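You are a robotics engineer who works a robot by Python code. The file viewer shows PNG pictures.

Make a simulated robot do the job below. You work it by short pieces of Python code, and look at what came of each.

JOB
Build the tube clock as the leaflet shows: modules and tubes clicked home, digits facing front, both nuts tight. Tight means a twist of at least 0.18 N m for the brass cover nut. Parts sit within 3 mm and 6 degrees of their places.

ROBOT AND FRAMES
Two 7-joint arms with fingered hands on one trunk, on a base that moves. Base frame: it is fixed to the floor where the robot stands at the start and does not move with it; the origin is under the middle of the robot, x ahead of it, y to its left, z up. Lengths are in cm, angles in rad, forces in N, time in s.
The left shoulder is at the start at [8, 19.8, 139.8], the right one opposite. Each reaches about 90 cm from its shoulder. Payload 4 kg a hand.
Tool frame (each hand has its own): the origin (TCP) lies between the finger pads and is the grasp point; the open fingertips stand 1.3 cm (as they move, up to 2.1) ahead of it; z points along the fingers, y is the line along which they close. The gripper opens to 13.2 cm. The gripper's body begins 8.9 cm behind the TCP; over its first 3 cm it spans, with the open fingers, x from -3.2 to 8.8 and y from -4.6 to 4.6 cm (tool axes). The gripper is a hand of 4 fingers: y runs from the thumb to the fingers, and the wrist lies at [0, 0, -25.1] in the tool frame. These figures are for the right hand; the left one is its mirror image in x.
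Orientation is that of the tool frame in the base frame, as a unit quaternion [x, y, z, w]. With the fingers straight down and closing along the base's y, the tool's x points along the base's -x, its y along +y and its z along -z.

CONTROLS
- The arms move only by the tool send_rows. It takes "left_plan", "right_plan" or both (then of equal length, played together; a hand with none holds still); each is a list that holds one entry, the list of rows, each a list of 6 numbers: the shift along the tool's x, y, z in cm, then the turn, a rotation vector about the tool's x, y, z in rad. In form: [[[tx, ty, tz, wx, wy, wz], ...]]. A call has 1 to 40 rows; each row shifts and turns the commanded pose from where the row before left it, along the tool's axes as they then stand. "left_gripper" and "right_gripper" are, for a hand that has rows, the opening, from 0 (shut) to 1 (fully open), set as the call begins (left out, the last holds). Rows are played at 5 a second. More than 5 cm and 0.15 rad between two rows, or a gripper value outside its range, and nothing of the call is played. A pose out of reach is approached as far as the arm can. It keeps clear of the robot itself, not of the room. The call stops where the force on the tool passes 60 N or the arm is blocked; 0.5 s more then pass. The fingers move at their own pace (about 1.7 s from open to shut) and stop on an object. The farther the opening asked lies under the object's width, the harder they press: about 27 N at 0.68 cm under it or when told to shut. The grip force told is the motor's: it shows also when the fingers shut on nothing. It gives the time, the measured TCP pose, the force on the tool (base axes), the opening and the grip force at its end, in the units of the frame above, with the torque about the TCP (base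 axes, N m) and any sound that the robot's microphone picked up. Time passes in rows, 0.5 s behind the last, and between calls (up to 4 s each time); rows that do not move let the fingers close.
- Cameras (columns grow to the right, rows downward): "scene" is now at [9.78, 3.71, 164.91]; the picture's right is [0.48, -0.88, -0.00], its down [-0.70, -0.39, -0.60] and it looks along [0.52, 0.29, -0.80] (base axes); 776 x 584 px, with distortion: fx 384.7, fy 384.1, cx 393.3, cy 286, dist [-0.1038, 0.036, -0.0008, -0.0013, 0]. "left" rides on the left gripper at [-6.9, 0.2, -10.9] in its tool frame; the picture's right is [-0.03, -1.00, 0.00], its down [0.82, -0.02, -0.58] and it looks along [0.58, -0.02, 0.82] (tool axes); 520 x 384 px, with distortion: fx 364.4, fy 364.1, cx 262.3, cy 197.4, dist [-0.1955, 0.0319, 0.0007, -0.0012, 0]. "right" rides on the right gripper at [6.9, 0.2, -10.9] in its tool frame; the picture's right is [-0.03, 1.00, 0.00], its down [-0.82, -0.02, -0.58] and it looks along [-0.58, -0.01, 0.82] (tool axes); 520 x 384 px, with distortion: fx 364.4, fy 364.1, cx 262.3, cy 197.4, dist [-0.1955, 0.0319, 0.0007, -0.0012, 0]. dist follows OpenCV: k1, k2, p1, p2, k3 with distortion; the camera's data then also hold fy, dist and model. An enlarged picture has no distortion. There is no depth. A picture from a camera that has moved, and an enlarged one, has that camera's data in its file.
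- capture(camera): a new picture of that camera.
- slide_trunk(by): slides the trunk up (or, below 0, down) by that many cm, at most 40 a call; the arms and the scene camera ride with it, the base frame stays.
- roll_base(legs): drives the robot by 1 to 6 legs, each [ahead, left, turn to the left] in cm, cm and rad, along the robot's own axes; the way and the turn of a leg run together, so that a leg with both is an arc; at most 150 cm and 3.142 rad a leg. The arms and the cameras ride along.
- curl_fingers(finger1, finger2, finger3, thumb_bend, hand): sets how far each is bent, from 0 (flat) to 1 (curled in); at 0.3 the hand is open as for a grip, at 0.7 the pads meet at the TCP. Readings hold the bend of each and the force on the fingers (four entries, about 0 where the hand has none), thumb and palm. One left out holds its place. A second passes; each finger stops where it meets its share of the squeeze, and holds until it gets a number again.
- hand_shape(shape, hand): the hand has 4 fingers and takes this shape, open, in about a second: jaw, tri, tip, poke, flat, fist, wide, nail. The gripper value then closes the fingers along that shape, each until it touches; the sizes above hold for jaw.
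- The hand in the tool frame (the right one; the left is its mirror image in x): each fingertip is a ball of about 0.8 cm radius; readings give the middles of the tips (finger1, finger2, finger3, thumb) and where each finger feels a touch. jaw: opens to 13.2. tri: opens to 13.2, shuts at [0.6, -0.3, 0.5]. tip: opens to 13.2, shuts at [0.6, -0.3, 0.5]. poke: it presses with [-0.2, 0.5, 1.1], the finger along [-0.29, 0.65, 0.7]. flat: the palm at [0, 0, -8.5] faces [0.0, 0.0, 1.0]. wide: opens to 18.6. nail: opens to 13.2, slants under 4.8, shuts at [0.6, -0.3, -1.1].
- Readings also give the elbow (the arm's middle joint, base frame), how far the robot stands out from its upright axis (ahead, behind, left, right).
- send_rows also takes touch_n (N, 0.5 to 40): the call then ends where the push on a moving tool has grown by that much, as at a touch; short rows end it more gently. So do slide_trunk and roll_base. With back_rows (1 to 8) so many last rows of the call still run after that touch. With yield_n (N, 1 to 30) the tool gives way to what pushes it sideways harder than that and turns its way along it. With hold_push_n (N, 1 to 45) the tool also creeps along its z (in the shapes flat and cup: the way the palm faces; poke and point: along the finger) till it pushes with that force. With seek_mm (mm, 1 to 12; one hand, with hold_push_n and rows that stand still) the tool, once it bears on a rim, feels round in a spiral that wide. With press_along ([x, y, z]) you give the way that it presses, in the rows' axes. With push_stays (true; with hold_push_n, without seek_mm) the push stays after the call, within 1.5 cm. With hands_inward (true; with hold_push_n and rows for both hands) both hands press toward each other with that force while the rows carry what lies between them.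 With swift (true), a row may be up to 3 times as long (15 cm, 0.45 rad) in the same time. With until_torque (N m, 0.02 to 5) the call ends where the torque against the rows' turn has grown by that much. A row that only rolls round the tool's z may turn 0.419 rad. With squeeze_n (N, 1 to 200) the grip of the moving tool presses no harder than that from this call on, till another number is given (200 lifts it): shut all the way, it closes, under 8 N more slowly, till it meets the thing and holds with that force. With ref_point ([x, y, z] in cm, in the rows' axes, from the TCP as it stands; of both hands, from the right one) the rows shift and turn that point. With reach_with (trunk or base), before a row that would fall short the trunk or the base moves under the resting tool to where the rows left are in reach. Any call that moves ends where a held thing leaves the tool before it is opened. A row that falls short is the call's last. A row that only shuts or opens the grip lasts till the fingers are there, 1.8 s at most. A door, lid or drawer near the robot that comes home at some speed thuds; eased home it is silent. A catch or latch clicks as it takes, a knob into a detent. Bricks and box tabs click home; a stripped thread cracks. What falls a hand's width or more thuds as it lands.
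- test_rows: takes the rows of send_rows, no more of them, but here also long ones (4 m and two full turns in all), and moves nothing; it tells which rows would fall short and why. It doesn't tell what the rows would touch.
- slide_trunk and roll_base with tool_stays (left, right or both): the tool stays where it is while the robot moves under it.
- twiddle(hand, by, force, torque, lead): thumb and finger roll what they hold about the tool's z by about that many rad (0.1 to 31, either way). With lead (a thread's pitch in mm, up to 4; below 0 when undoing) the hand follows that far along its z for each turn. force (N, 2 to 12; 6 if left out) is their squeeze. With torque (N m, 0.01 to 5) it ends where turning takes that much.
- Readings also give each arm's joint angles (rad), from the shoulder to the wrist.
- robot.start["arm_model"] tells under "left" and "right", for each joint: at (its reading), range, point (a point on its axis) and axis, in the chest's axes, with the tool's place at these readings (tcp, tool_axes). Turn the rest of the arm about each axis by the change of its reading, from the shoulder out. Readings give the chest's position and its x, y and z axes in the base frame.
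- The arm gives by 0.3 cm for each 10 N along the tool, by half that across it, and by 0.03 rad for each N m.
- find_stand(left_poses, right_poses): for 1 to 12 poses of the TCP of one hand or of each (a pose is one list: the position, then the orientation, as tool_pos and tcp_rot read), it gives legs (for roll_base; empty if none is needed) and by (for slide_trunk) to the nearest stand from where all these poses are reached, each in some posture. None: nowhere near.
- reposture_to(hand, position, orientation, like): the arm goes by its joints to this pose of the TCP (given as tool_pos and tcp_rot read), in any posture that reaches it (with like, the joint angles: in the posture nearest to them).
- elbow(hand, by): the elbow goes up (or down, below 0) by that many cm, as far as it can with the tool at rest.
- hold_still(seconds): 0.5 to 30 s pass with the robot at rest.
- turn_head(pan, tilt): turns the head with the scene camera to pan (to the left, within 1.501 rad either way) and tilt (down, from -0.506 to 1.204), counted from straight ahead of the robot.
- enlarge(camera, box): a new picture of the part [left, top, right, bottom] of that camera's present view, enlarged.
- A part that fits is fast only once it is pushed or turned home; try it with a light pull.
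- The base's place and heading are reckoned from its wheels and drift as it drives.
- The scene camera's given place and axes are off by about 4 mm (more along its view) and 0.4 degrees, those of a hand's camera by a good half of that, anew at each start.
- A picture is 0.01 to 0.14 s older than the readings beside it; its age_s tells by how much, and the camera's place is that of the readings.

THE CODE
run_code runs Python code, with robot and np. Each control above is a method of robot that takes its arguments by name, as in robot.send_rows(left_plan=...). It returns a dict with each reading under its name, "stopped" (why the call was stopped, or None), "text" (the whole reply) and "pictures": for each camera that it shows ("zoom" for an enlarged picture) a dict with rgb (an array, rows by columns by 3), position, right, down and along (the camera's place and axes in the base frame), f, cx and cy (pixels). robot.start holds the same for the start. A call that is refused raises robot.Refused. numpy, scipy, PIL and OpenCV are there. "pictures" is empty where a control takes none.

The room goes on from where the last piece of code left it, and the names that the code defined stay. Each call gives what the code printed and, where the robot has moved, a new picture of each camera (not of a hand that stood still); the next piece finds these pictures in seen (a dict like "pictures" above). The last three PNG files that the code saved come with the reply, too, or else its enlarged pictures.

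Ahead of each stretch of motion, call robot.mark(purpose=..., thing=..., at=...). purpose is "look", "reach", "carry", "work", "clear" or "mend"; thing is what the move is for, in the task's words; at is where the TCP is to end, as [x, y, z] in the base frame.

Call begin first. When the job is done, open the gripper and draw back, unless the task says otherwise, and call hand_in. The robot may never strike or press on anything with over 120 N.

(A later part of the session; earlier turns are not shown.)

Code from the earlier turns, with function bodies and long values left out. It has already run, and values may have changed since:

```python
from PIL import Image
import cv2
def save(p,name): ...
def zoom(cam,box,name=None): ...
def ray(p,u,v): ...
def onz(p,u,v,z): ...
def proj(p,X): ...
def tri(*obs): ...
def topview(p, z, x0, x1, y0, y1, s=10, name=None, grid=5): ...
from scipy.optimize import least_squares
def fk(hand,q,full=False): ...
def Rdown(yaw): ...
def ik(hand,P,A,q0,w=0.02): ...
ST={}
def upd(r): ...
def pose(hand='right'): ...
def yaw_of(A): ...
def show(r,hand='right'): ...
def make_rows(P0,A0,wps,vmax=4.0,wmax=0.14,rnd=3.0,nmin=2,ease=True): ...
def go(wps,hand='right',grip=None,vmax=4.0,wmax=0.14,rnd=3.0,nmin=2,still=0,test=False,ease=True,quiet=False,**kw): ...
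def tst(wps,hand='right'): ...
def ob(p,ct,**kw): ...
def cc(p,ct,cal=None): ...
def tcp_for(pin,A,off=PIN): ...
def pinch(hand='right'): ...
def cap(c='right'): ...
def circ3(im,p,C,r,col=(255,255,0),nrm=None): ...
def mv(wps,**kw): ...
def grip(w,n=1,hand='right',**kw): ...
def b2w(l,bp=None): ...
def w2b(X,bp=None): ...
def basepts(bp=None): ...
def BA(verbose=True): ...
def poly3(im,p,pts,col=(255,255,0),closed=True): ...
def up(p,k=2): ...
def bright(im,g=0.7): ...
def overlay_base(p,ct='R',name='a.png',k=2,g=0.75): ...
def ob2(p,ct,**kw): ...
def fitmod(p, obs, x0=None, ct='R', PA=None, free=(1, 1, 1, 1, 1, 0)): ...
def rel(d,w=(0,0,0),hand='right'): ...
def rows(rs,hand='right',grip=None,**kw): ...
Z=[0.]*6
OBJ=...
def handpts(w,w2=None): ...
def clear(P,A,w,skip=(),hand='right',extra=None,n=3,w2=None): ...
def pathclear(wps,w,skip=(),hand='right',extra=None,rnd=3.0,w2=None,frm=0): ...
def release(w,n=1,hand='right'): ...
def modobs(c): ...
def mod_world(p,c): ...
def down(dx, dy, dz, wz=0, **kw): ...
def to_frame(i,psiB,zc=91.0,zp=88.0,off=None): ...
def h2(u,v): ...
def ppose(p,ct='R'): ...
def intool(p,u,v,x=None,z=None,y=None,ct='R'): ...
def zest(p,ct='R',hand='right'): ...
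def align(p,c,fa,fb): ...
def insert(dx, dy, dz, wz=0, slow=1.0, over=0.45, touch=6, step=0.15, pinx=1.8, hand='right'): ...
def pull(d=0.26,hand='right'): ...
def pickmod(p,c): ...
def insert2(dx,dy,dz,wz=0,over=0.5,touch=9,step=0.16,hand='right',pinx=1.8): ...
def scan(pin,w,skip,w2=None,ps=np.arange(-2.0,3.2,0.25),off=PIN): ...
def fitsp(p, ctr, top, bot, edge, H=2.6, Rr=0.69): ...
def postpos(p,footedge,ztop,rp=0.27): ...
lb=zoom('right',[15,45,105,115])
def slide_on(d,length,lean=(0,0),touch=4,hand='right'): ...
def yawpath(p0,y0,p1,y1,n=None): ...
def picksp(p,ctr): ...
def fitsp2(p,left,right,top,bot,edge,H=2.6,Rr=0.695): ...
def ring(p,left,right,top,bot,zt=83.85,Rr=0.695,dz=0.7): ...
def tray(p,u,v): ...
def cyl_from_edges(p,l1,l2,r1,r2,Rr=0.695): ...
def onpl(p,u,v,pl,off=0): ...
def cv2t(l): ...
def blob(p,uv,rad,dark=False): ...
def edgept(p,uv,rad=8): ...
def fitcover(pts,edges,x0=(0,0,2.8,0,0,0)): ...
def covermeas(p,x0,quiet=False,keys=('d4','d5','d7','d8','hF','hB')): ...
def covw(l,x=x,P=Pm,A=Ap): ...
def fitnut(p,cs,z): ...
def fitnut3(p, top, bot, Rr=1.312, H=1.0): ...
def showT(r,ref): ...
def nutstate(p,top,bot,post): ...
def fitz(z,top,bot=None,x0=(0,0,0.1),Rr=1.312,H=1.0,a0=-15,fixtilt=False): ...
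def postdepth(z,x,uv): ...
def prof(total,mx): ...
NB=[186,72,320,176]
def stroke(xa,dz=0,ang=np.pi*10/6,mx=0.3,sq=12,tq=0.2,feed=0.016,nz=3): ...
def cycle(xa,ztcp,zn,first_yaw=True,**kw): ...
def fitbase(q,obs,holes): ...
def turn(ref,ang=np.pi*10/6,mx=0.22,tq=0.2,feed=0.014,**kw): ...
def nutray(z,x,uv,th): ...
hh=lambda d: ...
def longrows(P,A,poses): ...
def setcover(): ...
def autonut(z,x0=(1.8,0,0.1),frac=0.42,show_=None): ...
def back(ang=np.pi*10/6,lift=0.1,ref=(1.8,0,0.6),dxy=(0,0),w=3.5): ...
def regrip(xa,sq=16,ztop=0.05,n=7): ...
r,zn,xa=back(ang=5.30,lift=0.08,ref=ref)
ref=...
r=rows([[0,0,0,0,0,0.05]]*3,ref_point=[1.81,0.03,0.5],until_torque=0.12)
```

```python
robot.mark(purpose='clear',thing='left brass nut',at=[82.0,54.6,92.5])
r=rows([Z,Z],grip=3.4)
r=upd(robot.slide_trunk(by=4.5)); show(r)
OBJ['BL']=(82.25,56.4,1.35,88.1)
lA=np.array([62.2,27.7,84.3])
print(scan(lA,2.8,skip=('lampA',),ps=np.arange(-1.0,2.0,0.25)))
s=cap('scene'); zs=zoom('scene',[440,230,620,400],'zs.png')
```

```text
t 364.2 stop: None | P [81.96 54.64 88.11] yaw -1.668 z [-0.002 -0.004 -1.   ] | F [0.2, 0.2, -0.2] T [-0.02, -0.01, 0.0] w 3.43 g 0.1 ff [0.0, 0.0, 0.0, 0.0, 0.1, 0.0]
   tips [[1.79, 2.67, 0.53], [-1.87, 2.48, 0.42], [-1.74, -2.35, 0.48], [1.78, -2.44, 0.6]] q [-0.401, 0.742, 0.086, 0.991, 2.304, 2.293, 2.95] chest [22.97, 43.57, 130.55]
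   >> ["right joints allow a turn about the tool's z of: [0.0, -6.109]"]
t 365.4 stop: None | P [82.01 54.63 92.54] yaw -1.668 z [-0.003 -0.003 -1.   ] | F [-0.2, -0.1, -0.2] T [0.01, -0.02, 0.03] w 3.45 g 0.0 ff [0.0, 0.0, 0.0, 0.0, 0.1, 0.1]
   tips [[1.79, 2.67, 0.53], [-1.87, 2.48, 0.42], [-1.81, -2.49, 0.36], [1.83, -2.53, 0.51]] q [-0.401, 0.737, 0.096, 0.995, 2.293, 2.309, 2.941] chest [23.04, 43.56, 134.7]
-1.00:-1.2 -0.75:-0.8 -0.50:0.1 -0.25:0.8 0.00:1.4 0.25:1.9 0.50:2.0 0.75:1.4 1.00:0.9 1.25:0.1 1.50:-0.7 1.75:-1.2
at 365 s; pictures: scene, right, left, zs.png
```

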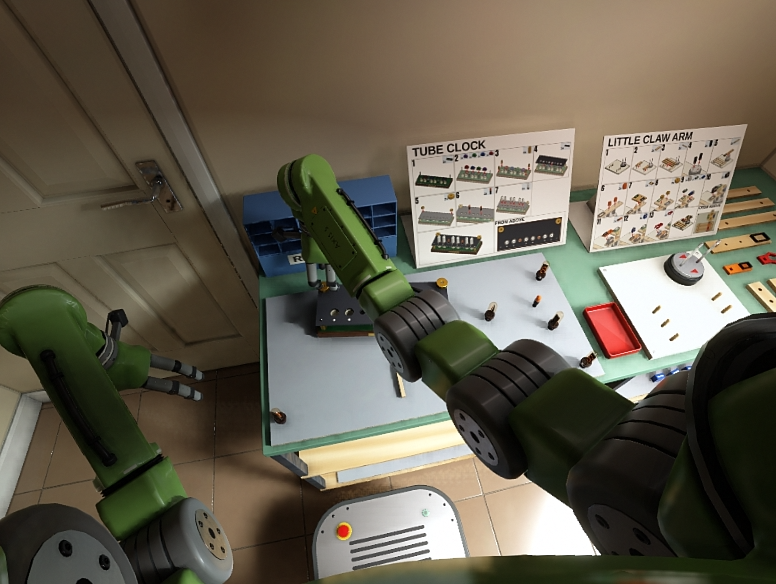

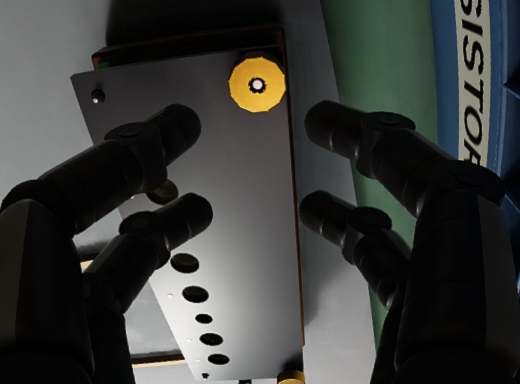

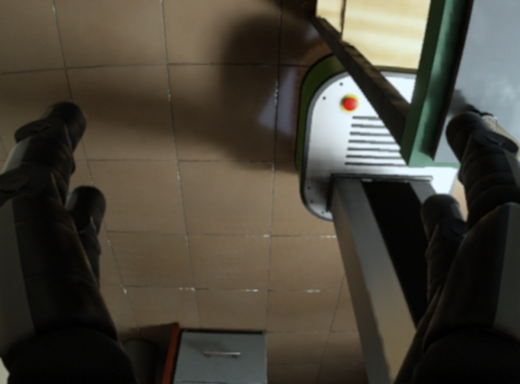

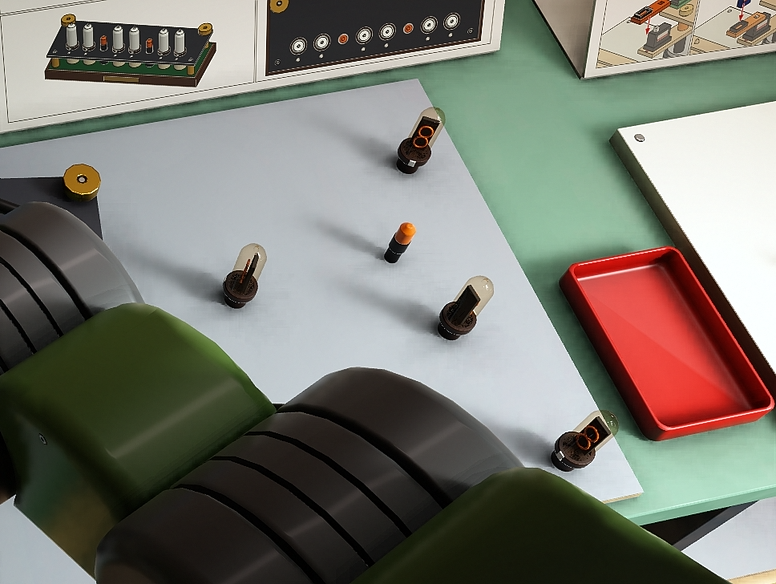

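```python
q=cc(s,'S'); TS={}
for k in ('T3','T4','T5','T6'):
    uv=proj(q,[OBJ[k][0],OBJ[k][1],84.5]); TS[k]=zoom('scene',[uv[0]-18,uv[1]-13.5,uv[0]+18,uv[1]+13.5])
Image.fromarray(np.vstack([np.hstack([bright(TS[k]['rgb'],.6) for k in ks]) for ks in (('T3','T4'),('T5','T6'))])).save('t.png')
z=zoom('scene',[424,222,490,262],'z.png')
psiL=0.40
wps=[(tcp_for([72,41,91.5],-0.5),-0.5),(tcp_for([63.5,29,89.5],psiL),psiL),(tcp_for([62.2,27.7,87.8],psiL),psiL)]
print(pathclear(wps,3.0))
robot.mark(purpose='reach',thing='orange lamp',at=[float(v) for v in tcp_for(lA,psiL)])
r=mv(wps,grip=2.8)
p=cap('right'); save(up(p),'a.png')
```

```text
[(2.2, 'T2'), (2.23, 'lampA'), (3.05, 'BL'), (3.19, 'cov-1_-5')]
t 369.9 stop: None | P [63.75 28.34 88.13] yaw 0.397 z [ 0.006  0.001 -1.   ] | F [0.5, 0.4, -0.1] T [-0.01, 0.0, -0.03] w 2.72 g 0.1 ff [0.1, 0.1, 0.0, 0.0, 0.0, 0.0]
   tips [[1.79, 2.23, 0.49], [-1.79, 2.21, 0.53], [-1.79, -2.27, 0.45], [1.83, -2.19, 0.59]] q [0.04, -0.557, 0.92, 1.562, 2.175, 2.48, 0.314] chest [22.85, 43.45, 134.73]
   >> ["right joints allow a turn about the tool's z of: [2.967, -3.491]"]
at 370 s; pictures: scene, right, t.png, z.png, a.png
```

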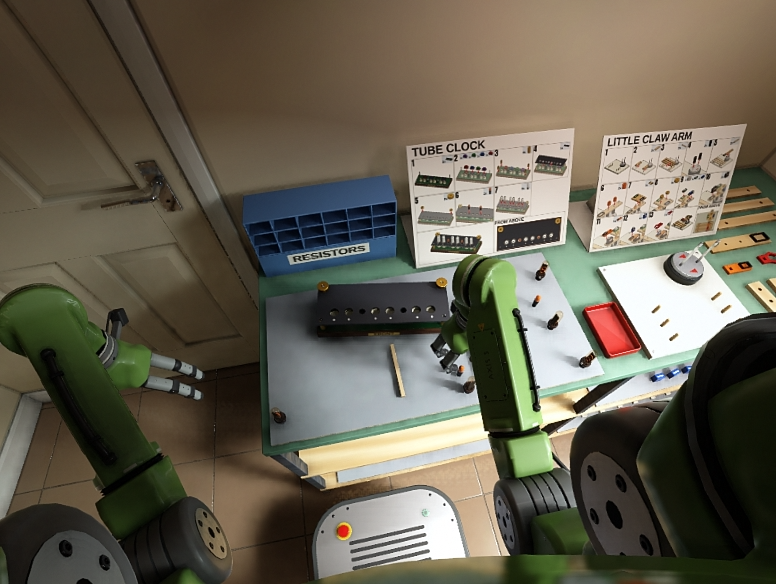

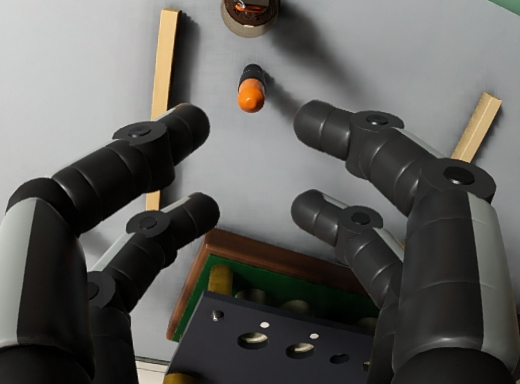

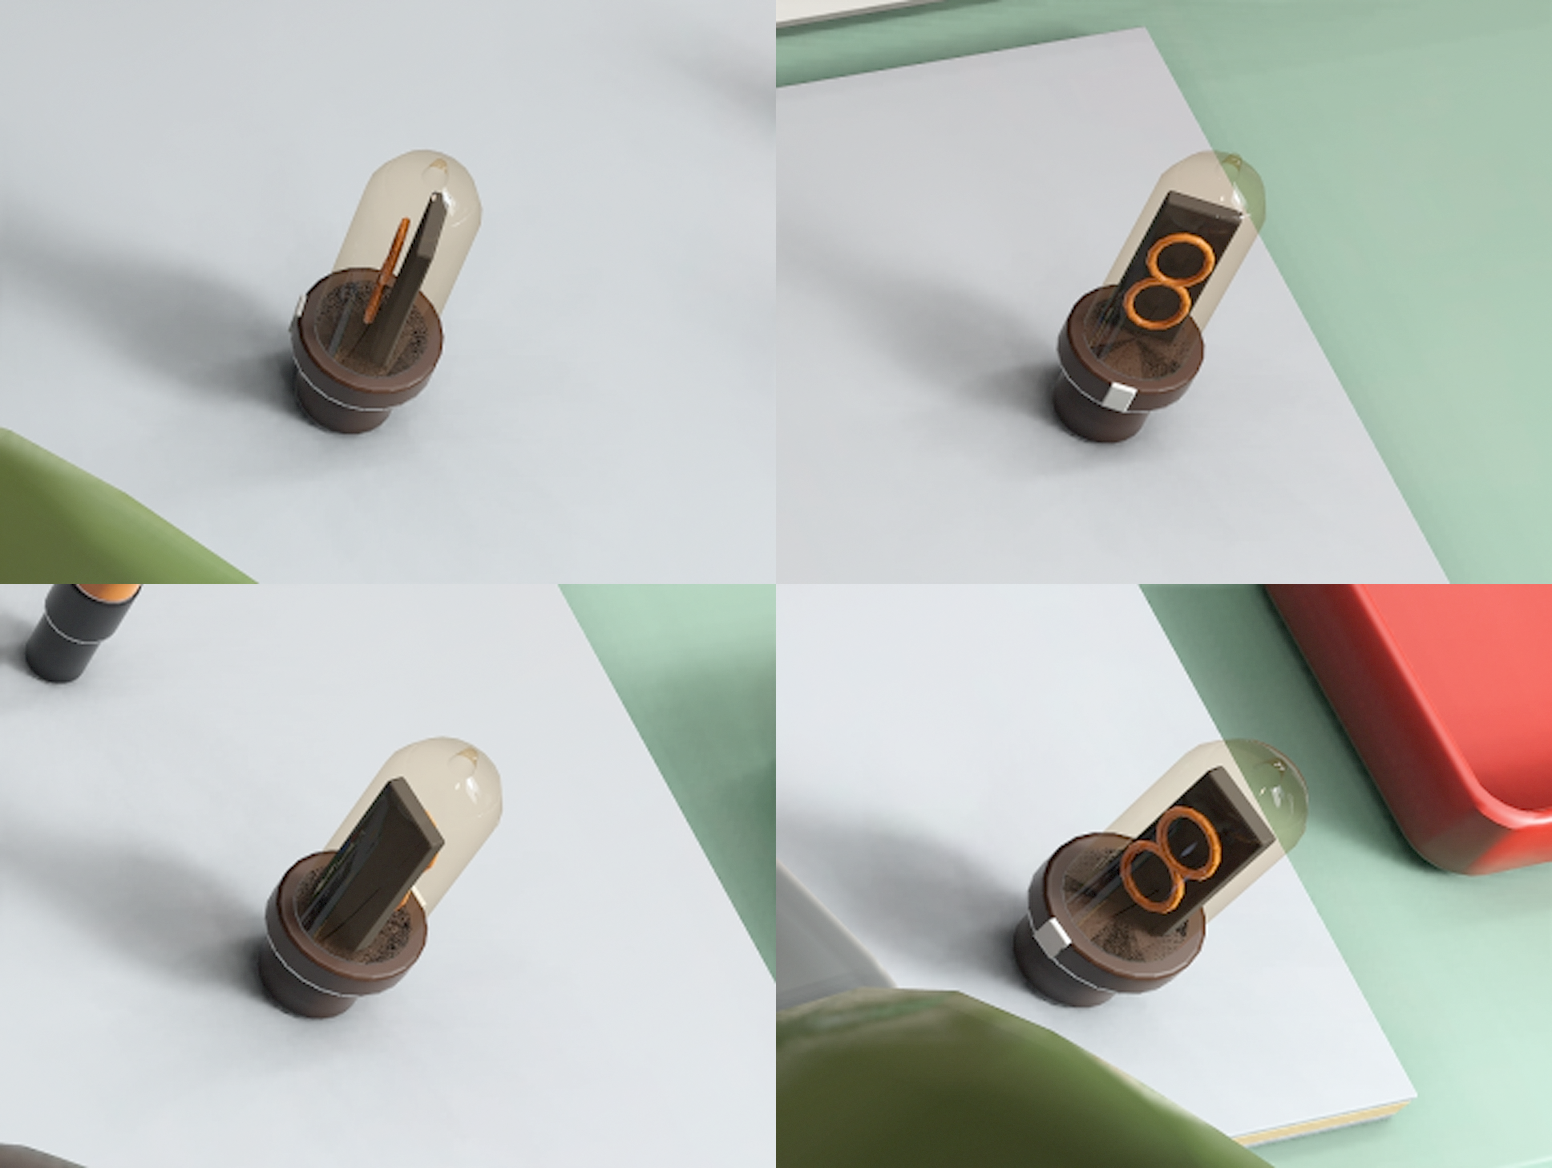

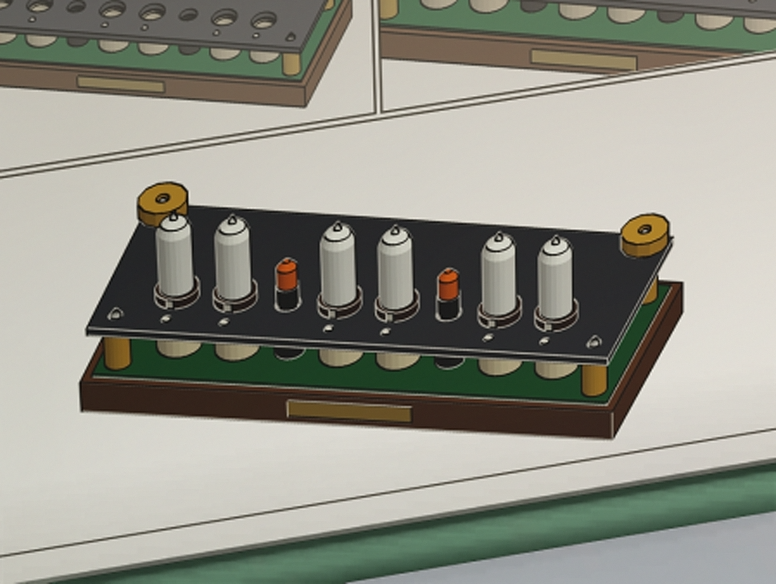

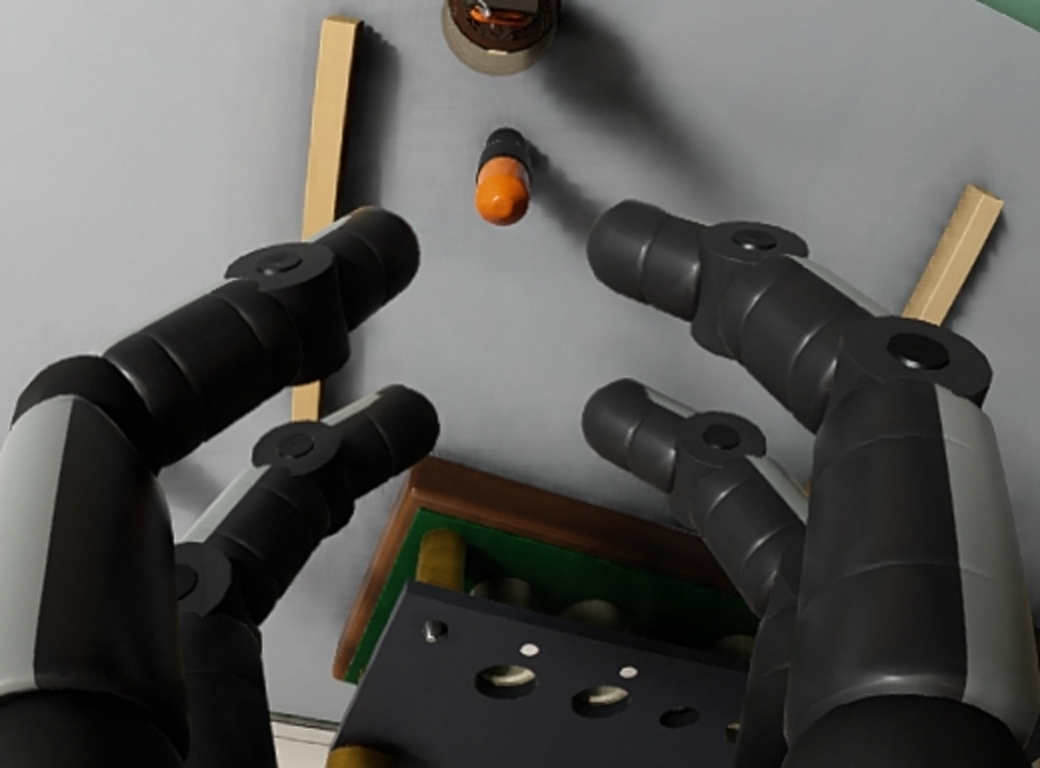

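```python
def big(z,name,g=0.65): Image.fromarray(bright(z['rgb'],g)).resize((z['rgb'].shape[1]*2,z['rgb'].shape[0]*2),Image.BICUBIC).save(name)
zl=zoom('right',[212,58,292,118]); big(zl,'a.png')
T2a=zoom('right',[205,0,295,50]); big(T2a,'t.png')
big(lb,'b.png'); print(zest(zl),ppose(lb))
```

```text
88.11911055000913 (array([70.37 ,  9.748, 86.501]), array([[ 0.029, -1.   ,  0.003],
       [-1.   , -0.029,  0.006],
       [-0.006, -0.003, -1.   ]]))
at 370 s; pictures: a.png, t.png, b.png
```

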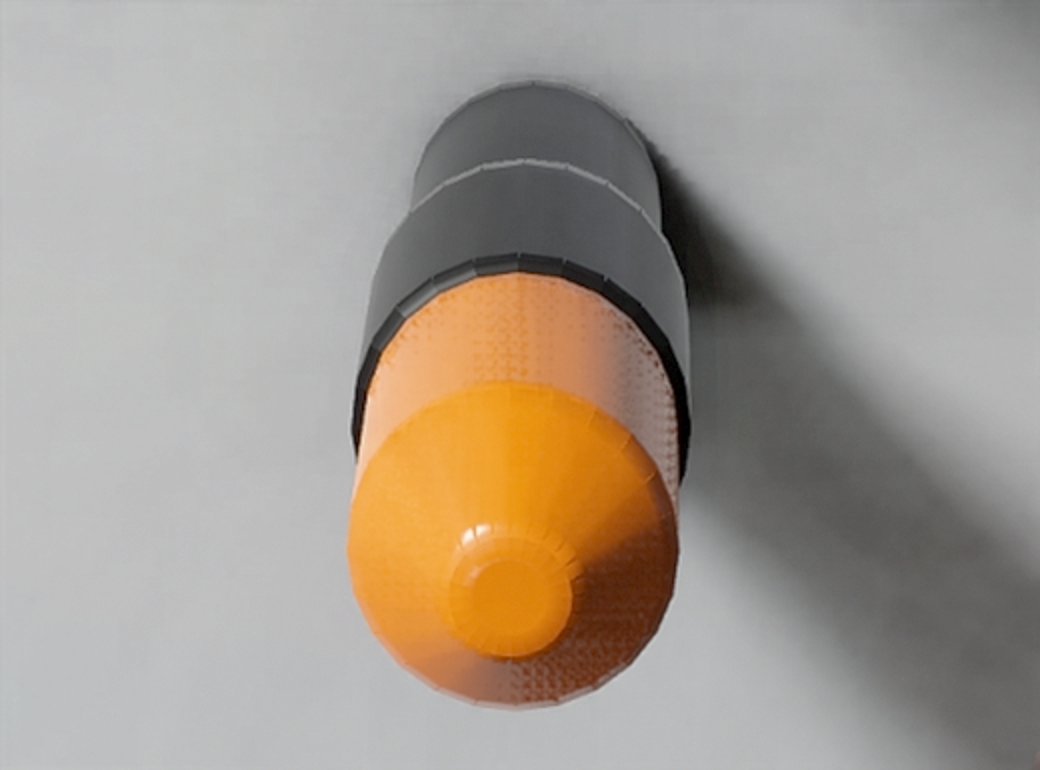

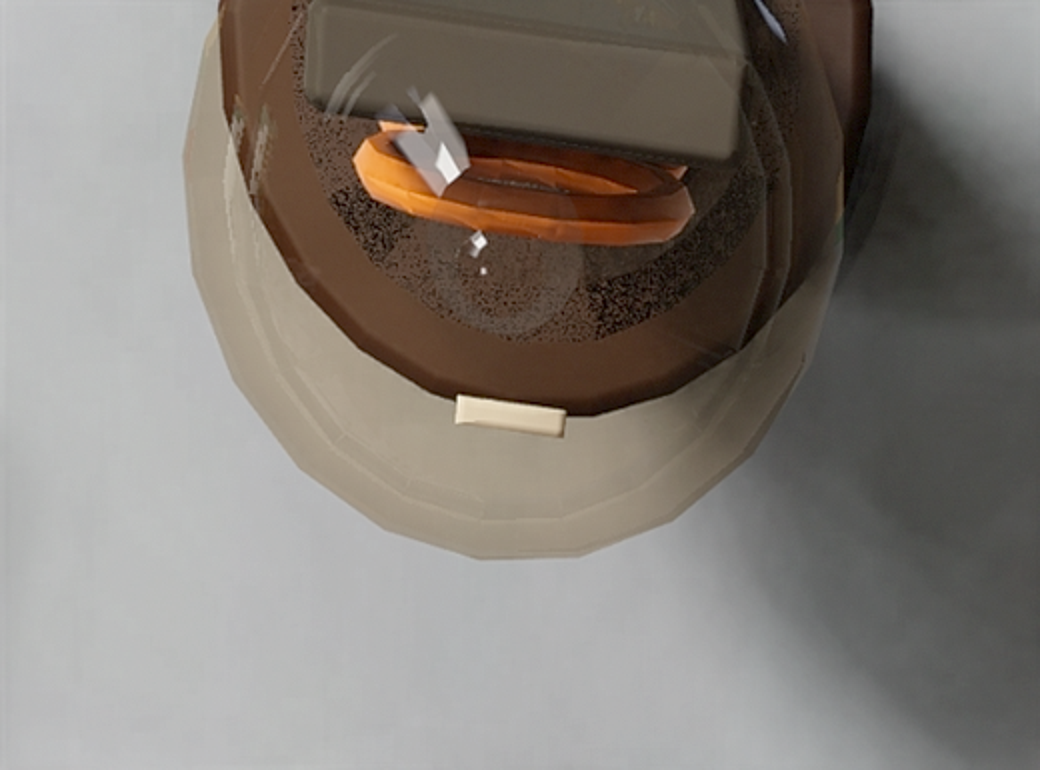

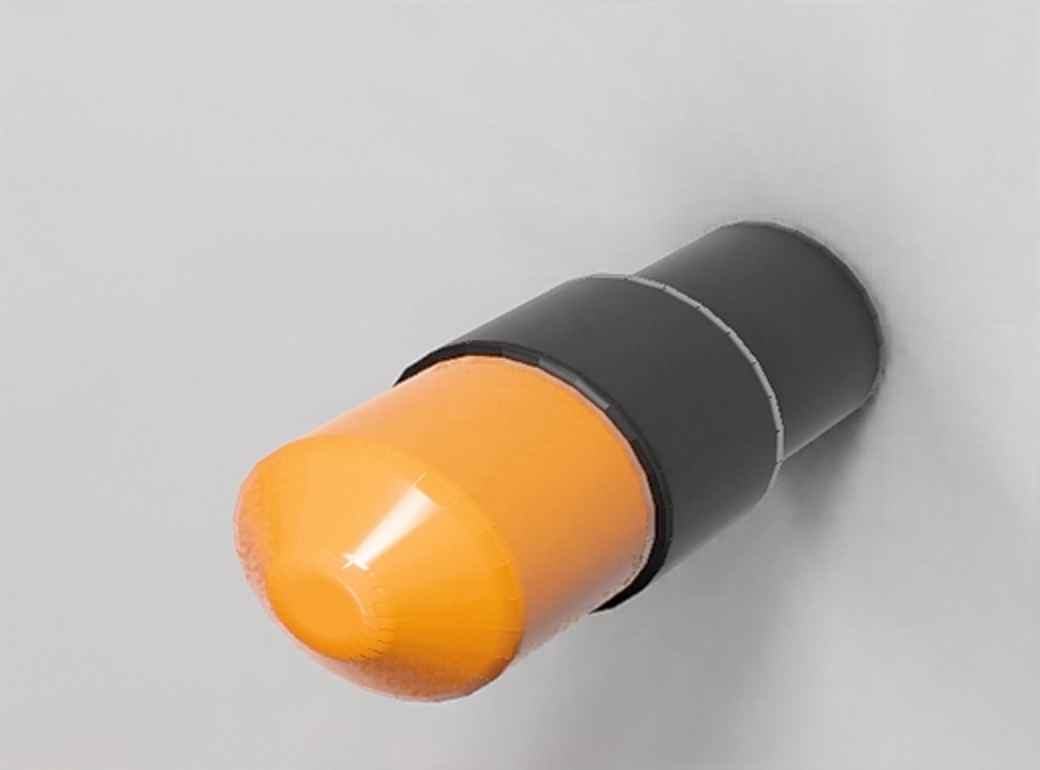

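```python
def circres(z,pts,C,Rr,nrm=(0,0,1.),ct='R'):
    q=cc(z,ct); e=[]; n=np.array(nrm,float)
    for uv in pts:
        o,d=ray(q,*(h2(*uv) if ct=='R' else uv)); X=o+d*((C-o)@n)/(d@n); e.append((np.linalg.norm(X-C)-Rr)*12/np.linalg.norm(C-o))
    return e
LA=dict(f=[(535,81),(470,99),(430,140),(600,100),(632,122),(655,170)],b=[(525,161),(470,171),(425,198),(580,170),(635,204),(665,238),(388,241)],t=[(520,254),(440,277),(398,309),(368,350),(353,420),(605,275),(660,333),(691,420)],s=[(505,381),(400,420),(347,545),(520,710),(680,550),(655,473),(600,410),(400,662),(610,680)],c=[(510,602)])
LB=dict(f=[(750,221),(820,245),(865,290),(884,345),(875,385)],b=[(605,274),(668,290),(728,330),(768,385),(781,455)],t=[(470,341),(545,354),(612,403),(660,470),(673,530),(655,577),(415,366)],s=[(322,436),(420,472),(497,529),(524,610),(500,675),(435,702),(235,515),(260,462)],c=[(322,612)])
def f(x,z0=81.1):
    R1,R2,R3,h1,h2_,h3,h4=x[4:11]; e=[]
    for z,D,xy,zz in ((zl,LA,x[0:2],z0+ppose(zl)[0][2]-zest(zl)),(lb,LB,x[2:4],z0+x[11])):
        for k,Rr,h in (('f',R1,0),('b',R2,h1),('t',R2,h2_),('s',R3,h3),('c',0,h4)): e+=circres(z,D[k],np.r_[xy,zz+h],Rr)
    return np.array(e)
sl=least_squares(f,[62.2,27.7,78.2,7,.5,.62,.55,1.3,2.4,3.5,3.9,0]); print(sl.x,np.abs(sl.fun).max())
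P,A=ppose(zl); z0=81.1+P[2]-zest(zl)
for h in (0,sl.x[8],sl.x[9],sl.x[10]): print(h,A.T@(np.r_[sl.x[:2],z0+h]-P))
```

```text
[62.332 27.673 78.534  7.063  0.504  0.598  0.554  1.434  2.566  3.791  4.243 -0.031] 0.024628438730229556
0 [ 1.739 -0.093  7.01 ]
2.566430751885425 [ 1.725 -0.096  4.443]
3.791401374504577 [ 1.718 -0.097  3.218]
4.243489874592125 [ 1.716 -0.098  2.766]
at 370 s; pictures: none, as the robot has not moved
```

```python
zf=zoom('right',[165,80,345,160]); P,A=ppose(zf); q=cc(zf,'R')
im=cv2.resize(bright(zf['rgb'],0.6),None,fx=2,fy=2,interpolation=cv2.INTER_CUBIC)
tips=np.array(ST['right_fingertips']); print(tips)
for t in (tips[0],tips[3]):
    C=P+A@np.array([1.8,t[1],t[2]]); n=C-q['position']; n/=np.linalg.norm(n); u=np.cross(n,[0,0,1.]);u/=np.linalg.norm(u);v=np.cross(n,u)
    for a in np.linspace(0,6.28,50):
        uv=proj(q,C+0.8*(u*np.cos(a)+v*np.sin(a))); cv2.circle(im,(int(round(uv[0]*2+.5)),int(round(uv[1]*2+.5))),1,(255,0,0),-1)
Image.fromarray(im).save('a.png'); print(q['f']*2/12.6,'px/cm')
```

```text
[[ 1.79  2.23  0.49]
 [-1.79  2.21  0.53]
 [-1.79 -2.27  0.45]
 [ 1.83 -2.19  0.59]]
161.38095238095238 px/cm
at 370 s; pictures: a.png
```

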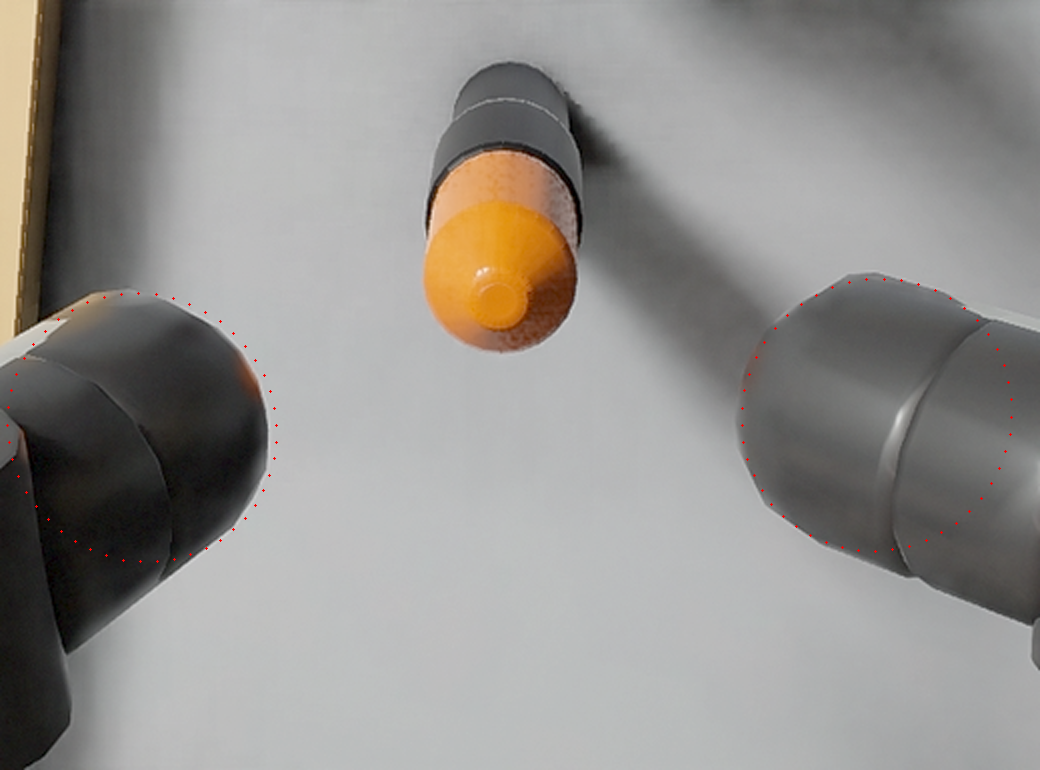

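```python
r=down(-0.08,-0.10,3.5,0)
LBX=[205,75,301,165]
zl=zoom('right',LBX); big(zl,'a.png'); print(zest(zl))
```

```text
t 371.0 stop: None | P [63.86 28.31 84.61] yaw 0.397 z [ 0.004  0.003 -1.   ] | F [0.3, 0.3, -0.1] T [0.0, 0.01, -0.02] w 2.72 g 0.1 ff [0.0, 0.0, 0.0, 0.0, 0.0, 0.1]
   tips [[1.79, 2.23, 0.49], [-1.79, 2.21, 0.53], [-1.79, -2.27, 0.45], [1.83, -2.19, 0.59]] q [0.042, -0.504, 0.785, 1.567, 2.278, 2.337, 0.415] chest [22.87, 43.46, 134.73]
   >> ["right joints allow a turn about the tool's z of: [2.618, -3.665]"]
84.62878585839445
at 371 s; pictures: scene, right, a.png
```

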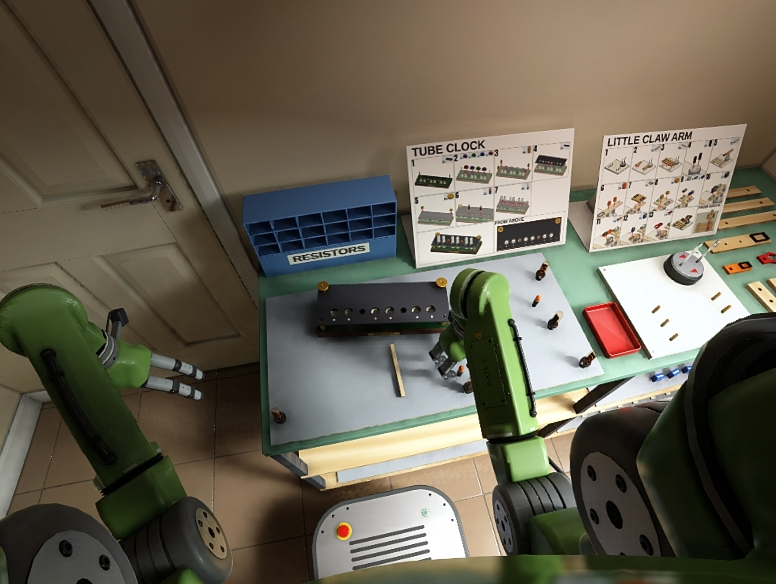

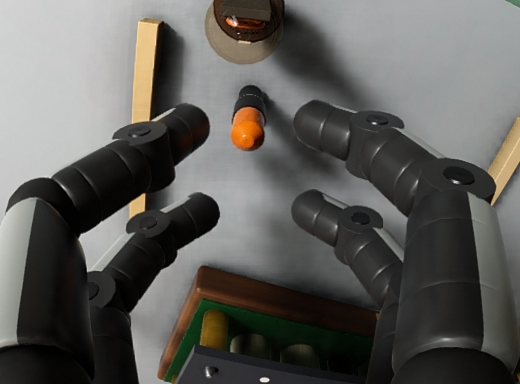

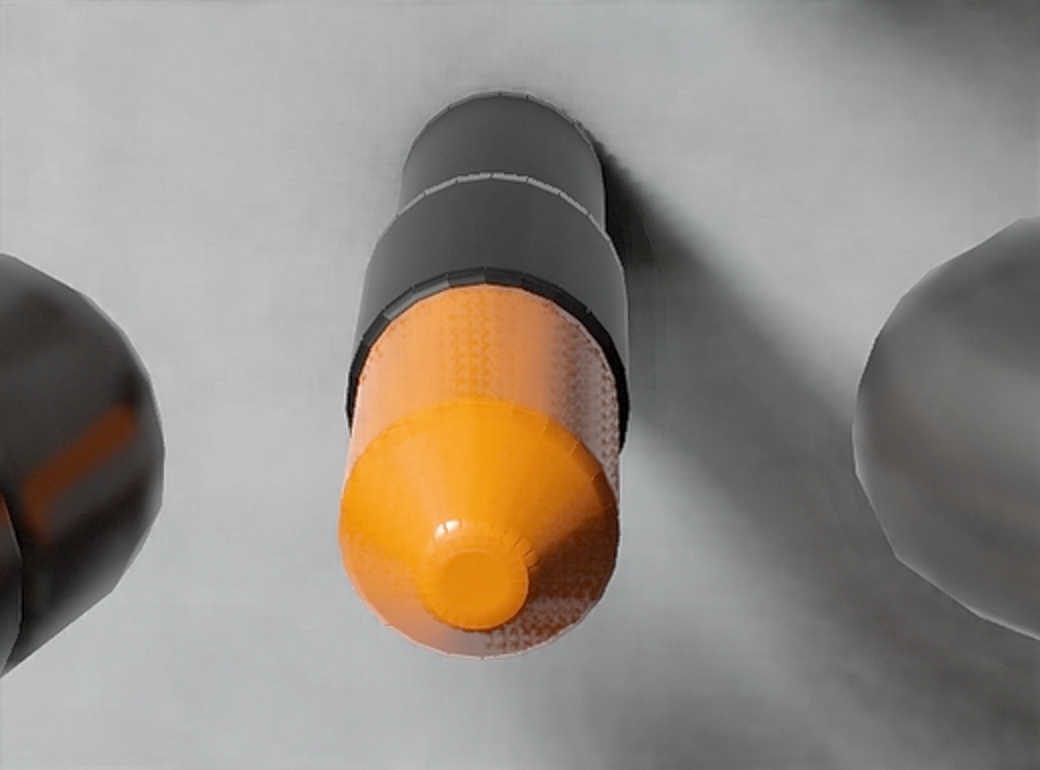

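```python
LM=dict(f=(0.504,0),b=(0.598,1.434),t=(0.598,2.566),s=(0.554,3.791),c=(0,4.243))
def fitmodel(z,D,M,x0=(1.8,0,3.5),tilt=False,zfix=None,hg=3.0):
    P,A=ppose(z); up0=A.T@np.array([0,0,1.])
    def axis(x):
        a=(up0+np.array([x[3],x[4],0])) if tilt else up0; return a/np.linalg.norm(a)
    def f(x):
        a=axis(x); e=[]
        for k,pts in D.items():
            Rr,h=M[k]
            if Rr==0: e+=list((proj(cc(z,'R'),P+A@(x[:3]+a*h))-h2(*pts[0]))*12/z['f'])
            else: e+=circres(z,pts,P+A@(x[:3]+a*h),Rr,A@a)
        if not tilt: e+=[x[3],x[4]]
        if zfix is not None: e+=[(x[2]-zfix)*0.3]
        return np.array(e)
    s=least_squares(f,list(x0)+[0,0]); a=axis(s.x)
    print('foot',s.x[:3],'grip pt',s.x[:3]+a*hg,'axis(tool)',a,'lean(world)',(A@a)[:2],'rms %.3f'%np.sqrt((s.fun**2).mean()),'foot z %.2f'%(zest(z)-s.x[2])); return s.x[:3],a
D=dict(f=[(502,92),(450,104),(417,137),(403,175),(555,106),(592,140),(604,180)],b=[(495,175),(440,187),(400,212),(376,245),(555,190),(590,215),(613,245)],t=[(485,267),(415,287),(362,340),(346,405),(555,283),(610,340),(630,412)],s=[(475,397),(385,428),(338,520),(385,625),(482,659),(575,625),(620,530),(600,465),(547,420)],c=[(475,585)])
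ft,ax=fitmodel(zl,D,LM); ft2,_=fitmodel(zl,D,LM,zfix=zest(zl)-81.1)
```

```text
foot [ 1.741 -0.116  3.615] grip pt [ 1.725 -0.115  0.615] axis(tool) [-0.005  0.001 -1.   ] lean(world) [0. 0.] rms 0.004 foot z 81.01
foot [ 1.757 -0.114  3.573] grip pt [ 1.741 -0.113  0.573] axis(tool) [-0.005  0.001 -1.   ] lean(world) [0. 0.] rms 0.005 foot z 81.06
at 371 s; pictures: none, as the robot has not moved
```

```python
r=rows([[-0.07,-0.12,0.05,0,0,0]],grip=1.9)
zl2=zoom('right',LBX); big(zl2,'a.png')
def track(z0,z1,uv,rad=45,srch=60):
    g0=z0['rgb'].astype(np.float32); g1=z1['rgb'].astype(np.float32); u,v=[int(round(t)) for t in h2(*uv)]
    t=g0[v-rad:v+rad,u-rad:u+rad]; y0,x0=max(v-rad-srch,0),max(u-rad-srch,0); w=g1[y0:v+rad+srch,x0:u+rad+srch]
    m=cv2.matchTemplate(w,t,cv2.TM_CCOEFF_NORMED); _,mx,_,loc=cv2.minMaxLoc(m); return ((loc[0]+x0+rad)*2+.5,(loc[1]+y0+rad)*2+.5),mx
uv,mx=track(zl,zl2,(475,585),rad=65); c0=intool(zl,*h2(475,585),z=ft2[2]-4.243); c1=intool(zl2,*h2(*uv),z=ft2[2]-4.243-0.05); print(uv,mx,c0,c1,'grip pt now',np.array([1.735,-0.114])+(c1-c0)[:2])
```

```text
t 371.7 stop: None | P [63.88 28.4  84.6 ] yaw 0.397 z [ 0.006  0.001 -1.   ] | F [0.4, 0.3, -0.1] T [0.0, 0.02, -0.01] w 2.1 g 6.6 ff [0.0, 0.0, 0.0, 0.0, 0.0, 0.0]
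   tips [[1.81, 1.45, 0.33], [-1.76, 1.48, 0.48], [-1.78, -1.48, 0.43], [1.74, -1.67, 0.42]] q [0.04, -0.501, 0.782, 1.566, 2.279, 2.335, 0.417] chest [22.87, 43.46, 134.73]
   >> ["right joints allow a turn about the tool's z of: [2.618, -3.665]"]
(486.5, 580.5) 0.9804580807685852 [ 1.739 -0.109 -0.67 ] [ 1.782 -0.062 -0.72 ] grip pt now [ 1.777 -0.067]
at 372 s; pictures: scene, right, a.png
```

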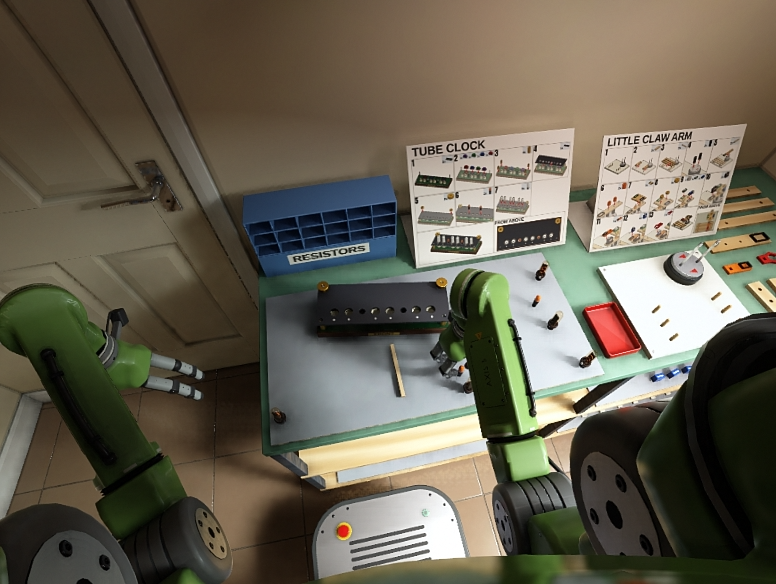

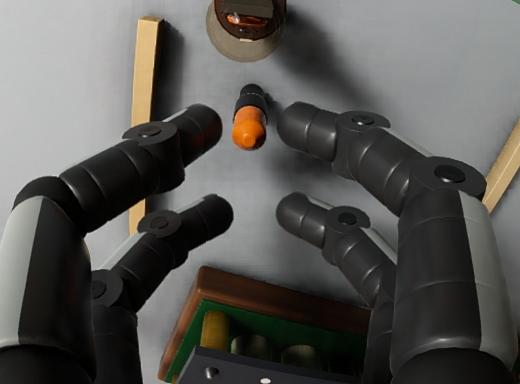

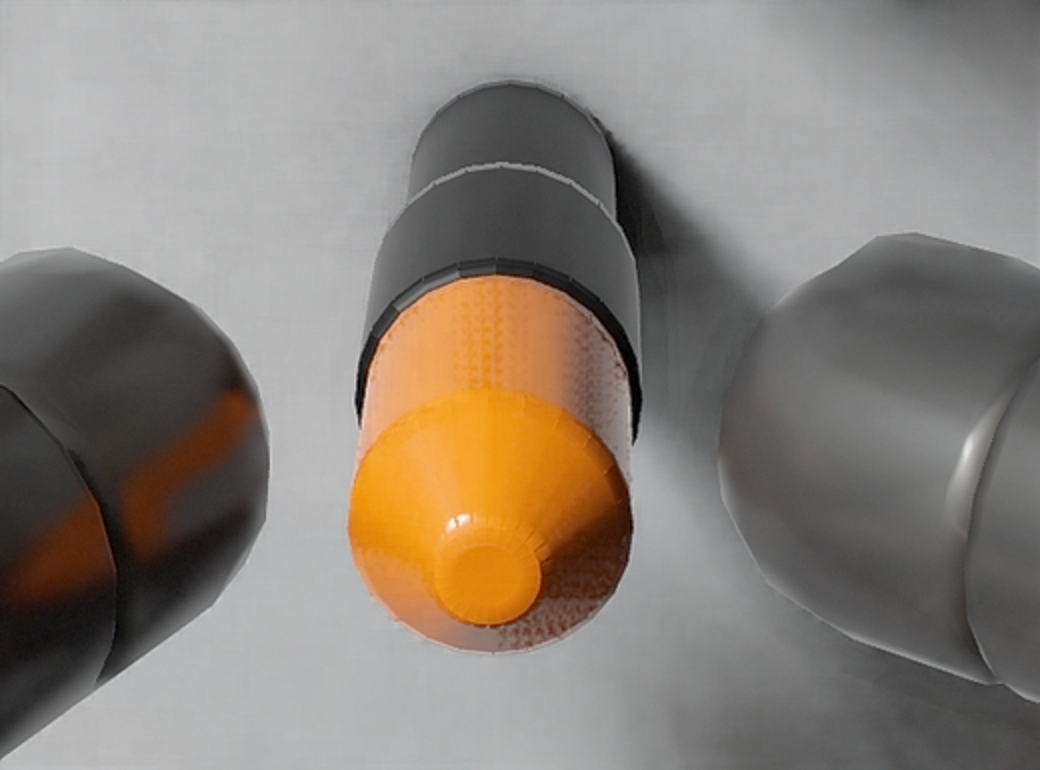

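```python
r=grip(0,n=6,squeeze_n=6)
zl=zoom('right',LBX); big(zl,'a.png')
```

```text
t 373.4 stop: None | P [63.88 28.39 84.62] yaw 0.397 z [ 0.006  0.001 -1.   ] | F [0.4, -0.2, 1.7] T [0.01, 0.0, 0.04] w 0.03 g 4.3 ff [2.0, 0.1, 0.0, 0.0, 2.3, 0.1]
   tips [[1.79, 1.23, 0.63], [-1.84, 0.65, 0.61], [-1.73, -0.69, 0.56], [1.81, -1.2, 0.67]] q [0.04, -0.501, 0.784, 1.566, 2.279, 2.335, 0.417] chest [22.86, 43.46, 134.73]
   >> ['right_touch: [[1.87, 0.65, 0.64], -, -, [1.71, -0.5, 0.67]]', "right joints allow a turn about the tool's z of: [2.618, -3.665]"]
at 373 s; pictures: scene, right, a.png
```

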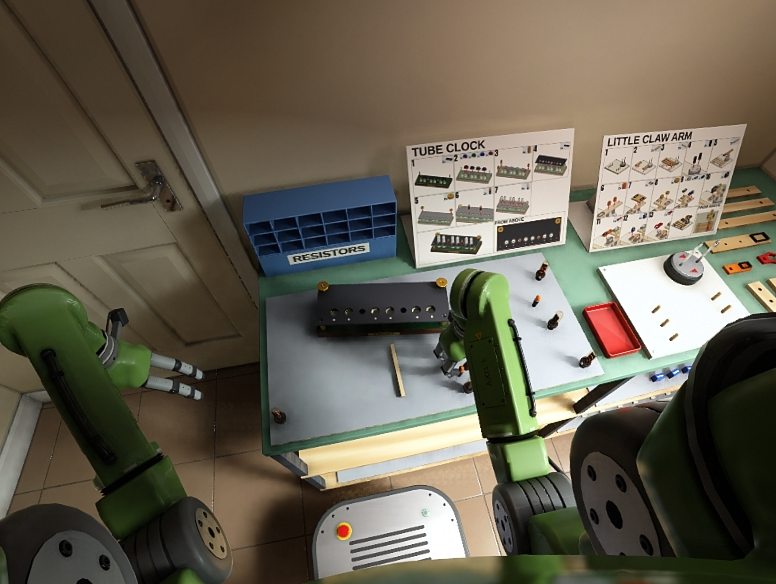

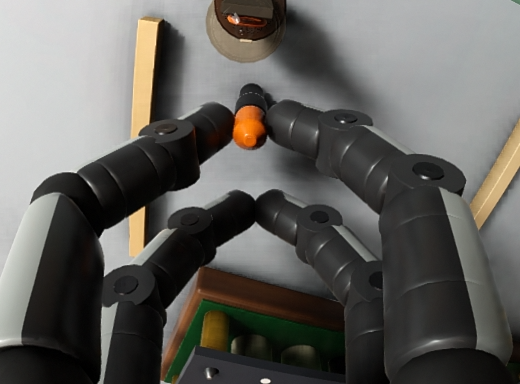

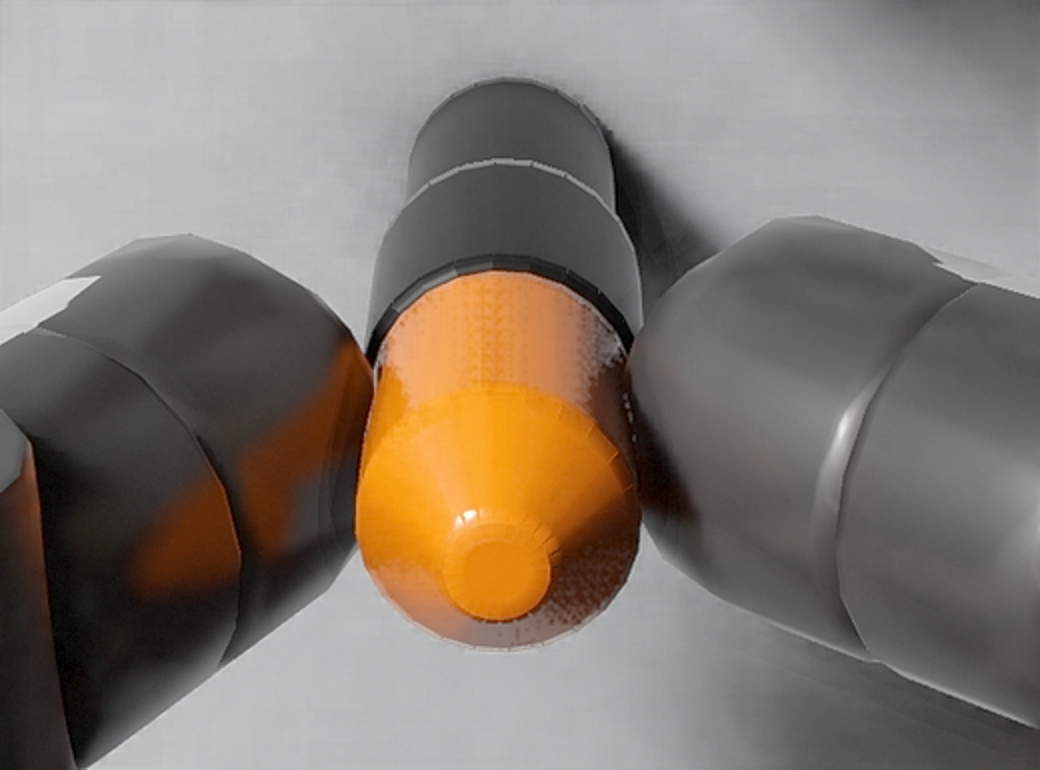

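```python
r=grip(0,n=3,squeeze_n=13)
zl=zoom('right',LBX); big(zl,'a.png')
```

```text
t 374.1 stop: None | P [64.04 28.28 84.5 ] yaw 0.397 z [ 0.006  0.001 -1.   ] | F [0.5, -0.9, -0.2] T [-0.01, 0.05, -0.01] w 0.29 g 12.6 ff [11.5, 0.0, 0.0, 0.1, 11.7, 0.0]
   tips [[1.82, 1.04, 0.53], [-1.8, 0.47, 0.47], [-1.78, -0.49, 0.59], [1.82, -1.13, 0.51]] q [0.042, -0.501, 0.782, 1.566, 2.279, 2.334, 0.415] chest [22.86, 43.46, 134.73]
   >> ['right_touch: [[1.95, 0.51, 0.51], -, -, [1.86, -0.6, 0.46]]', "right joints allow a turn about the tool's z of: [2.618, -3.665]"]
at 374 s; pictures: scene, a.png
```

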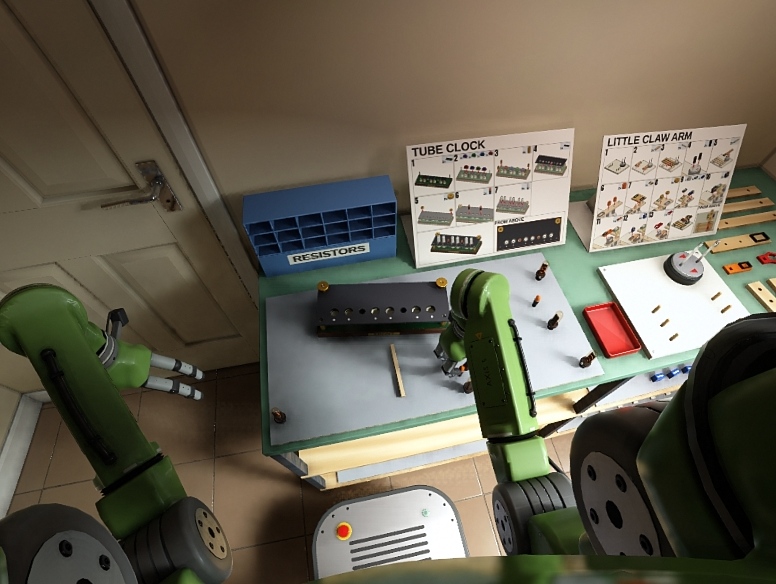

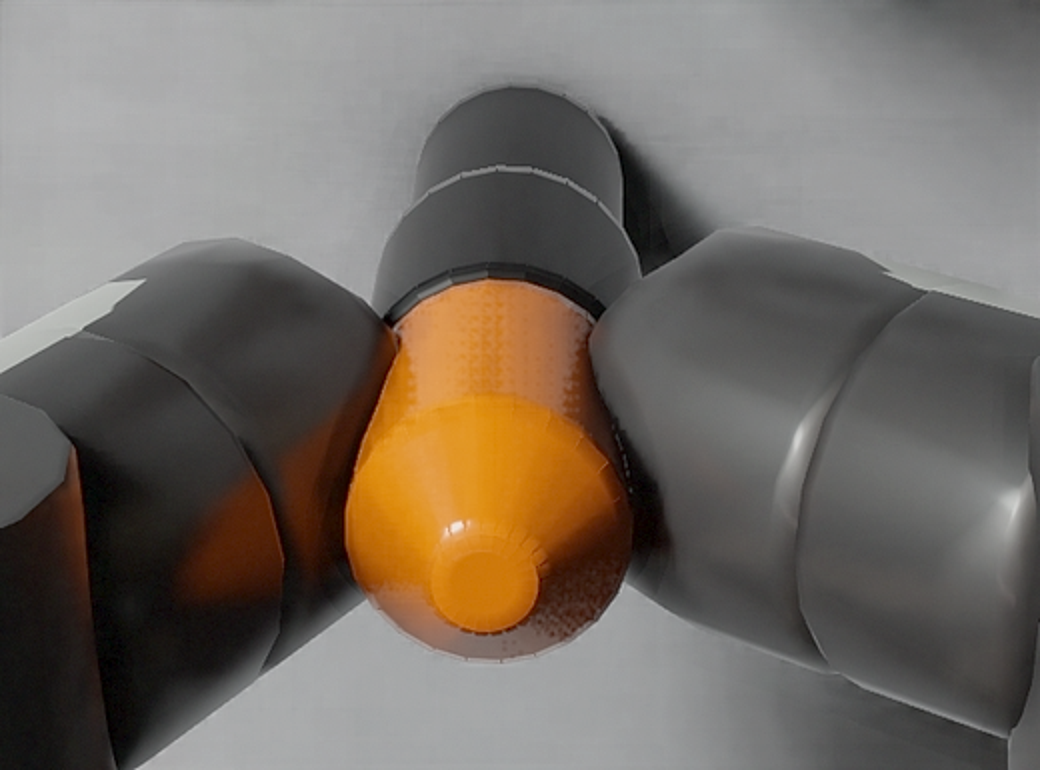

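```python
s=cap('scene'); zs=zoom('scene',[300,265,465,360],'zs.png')
```

```text
at 374 s; pictures: zs.png
```

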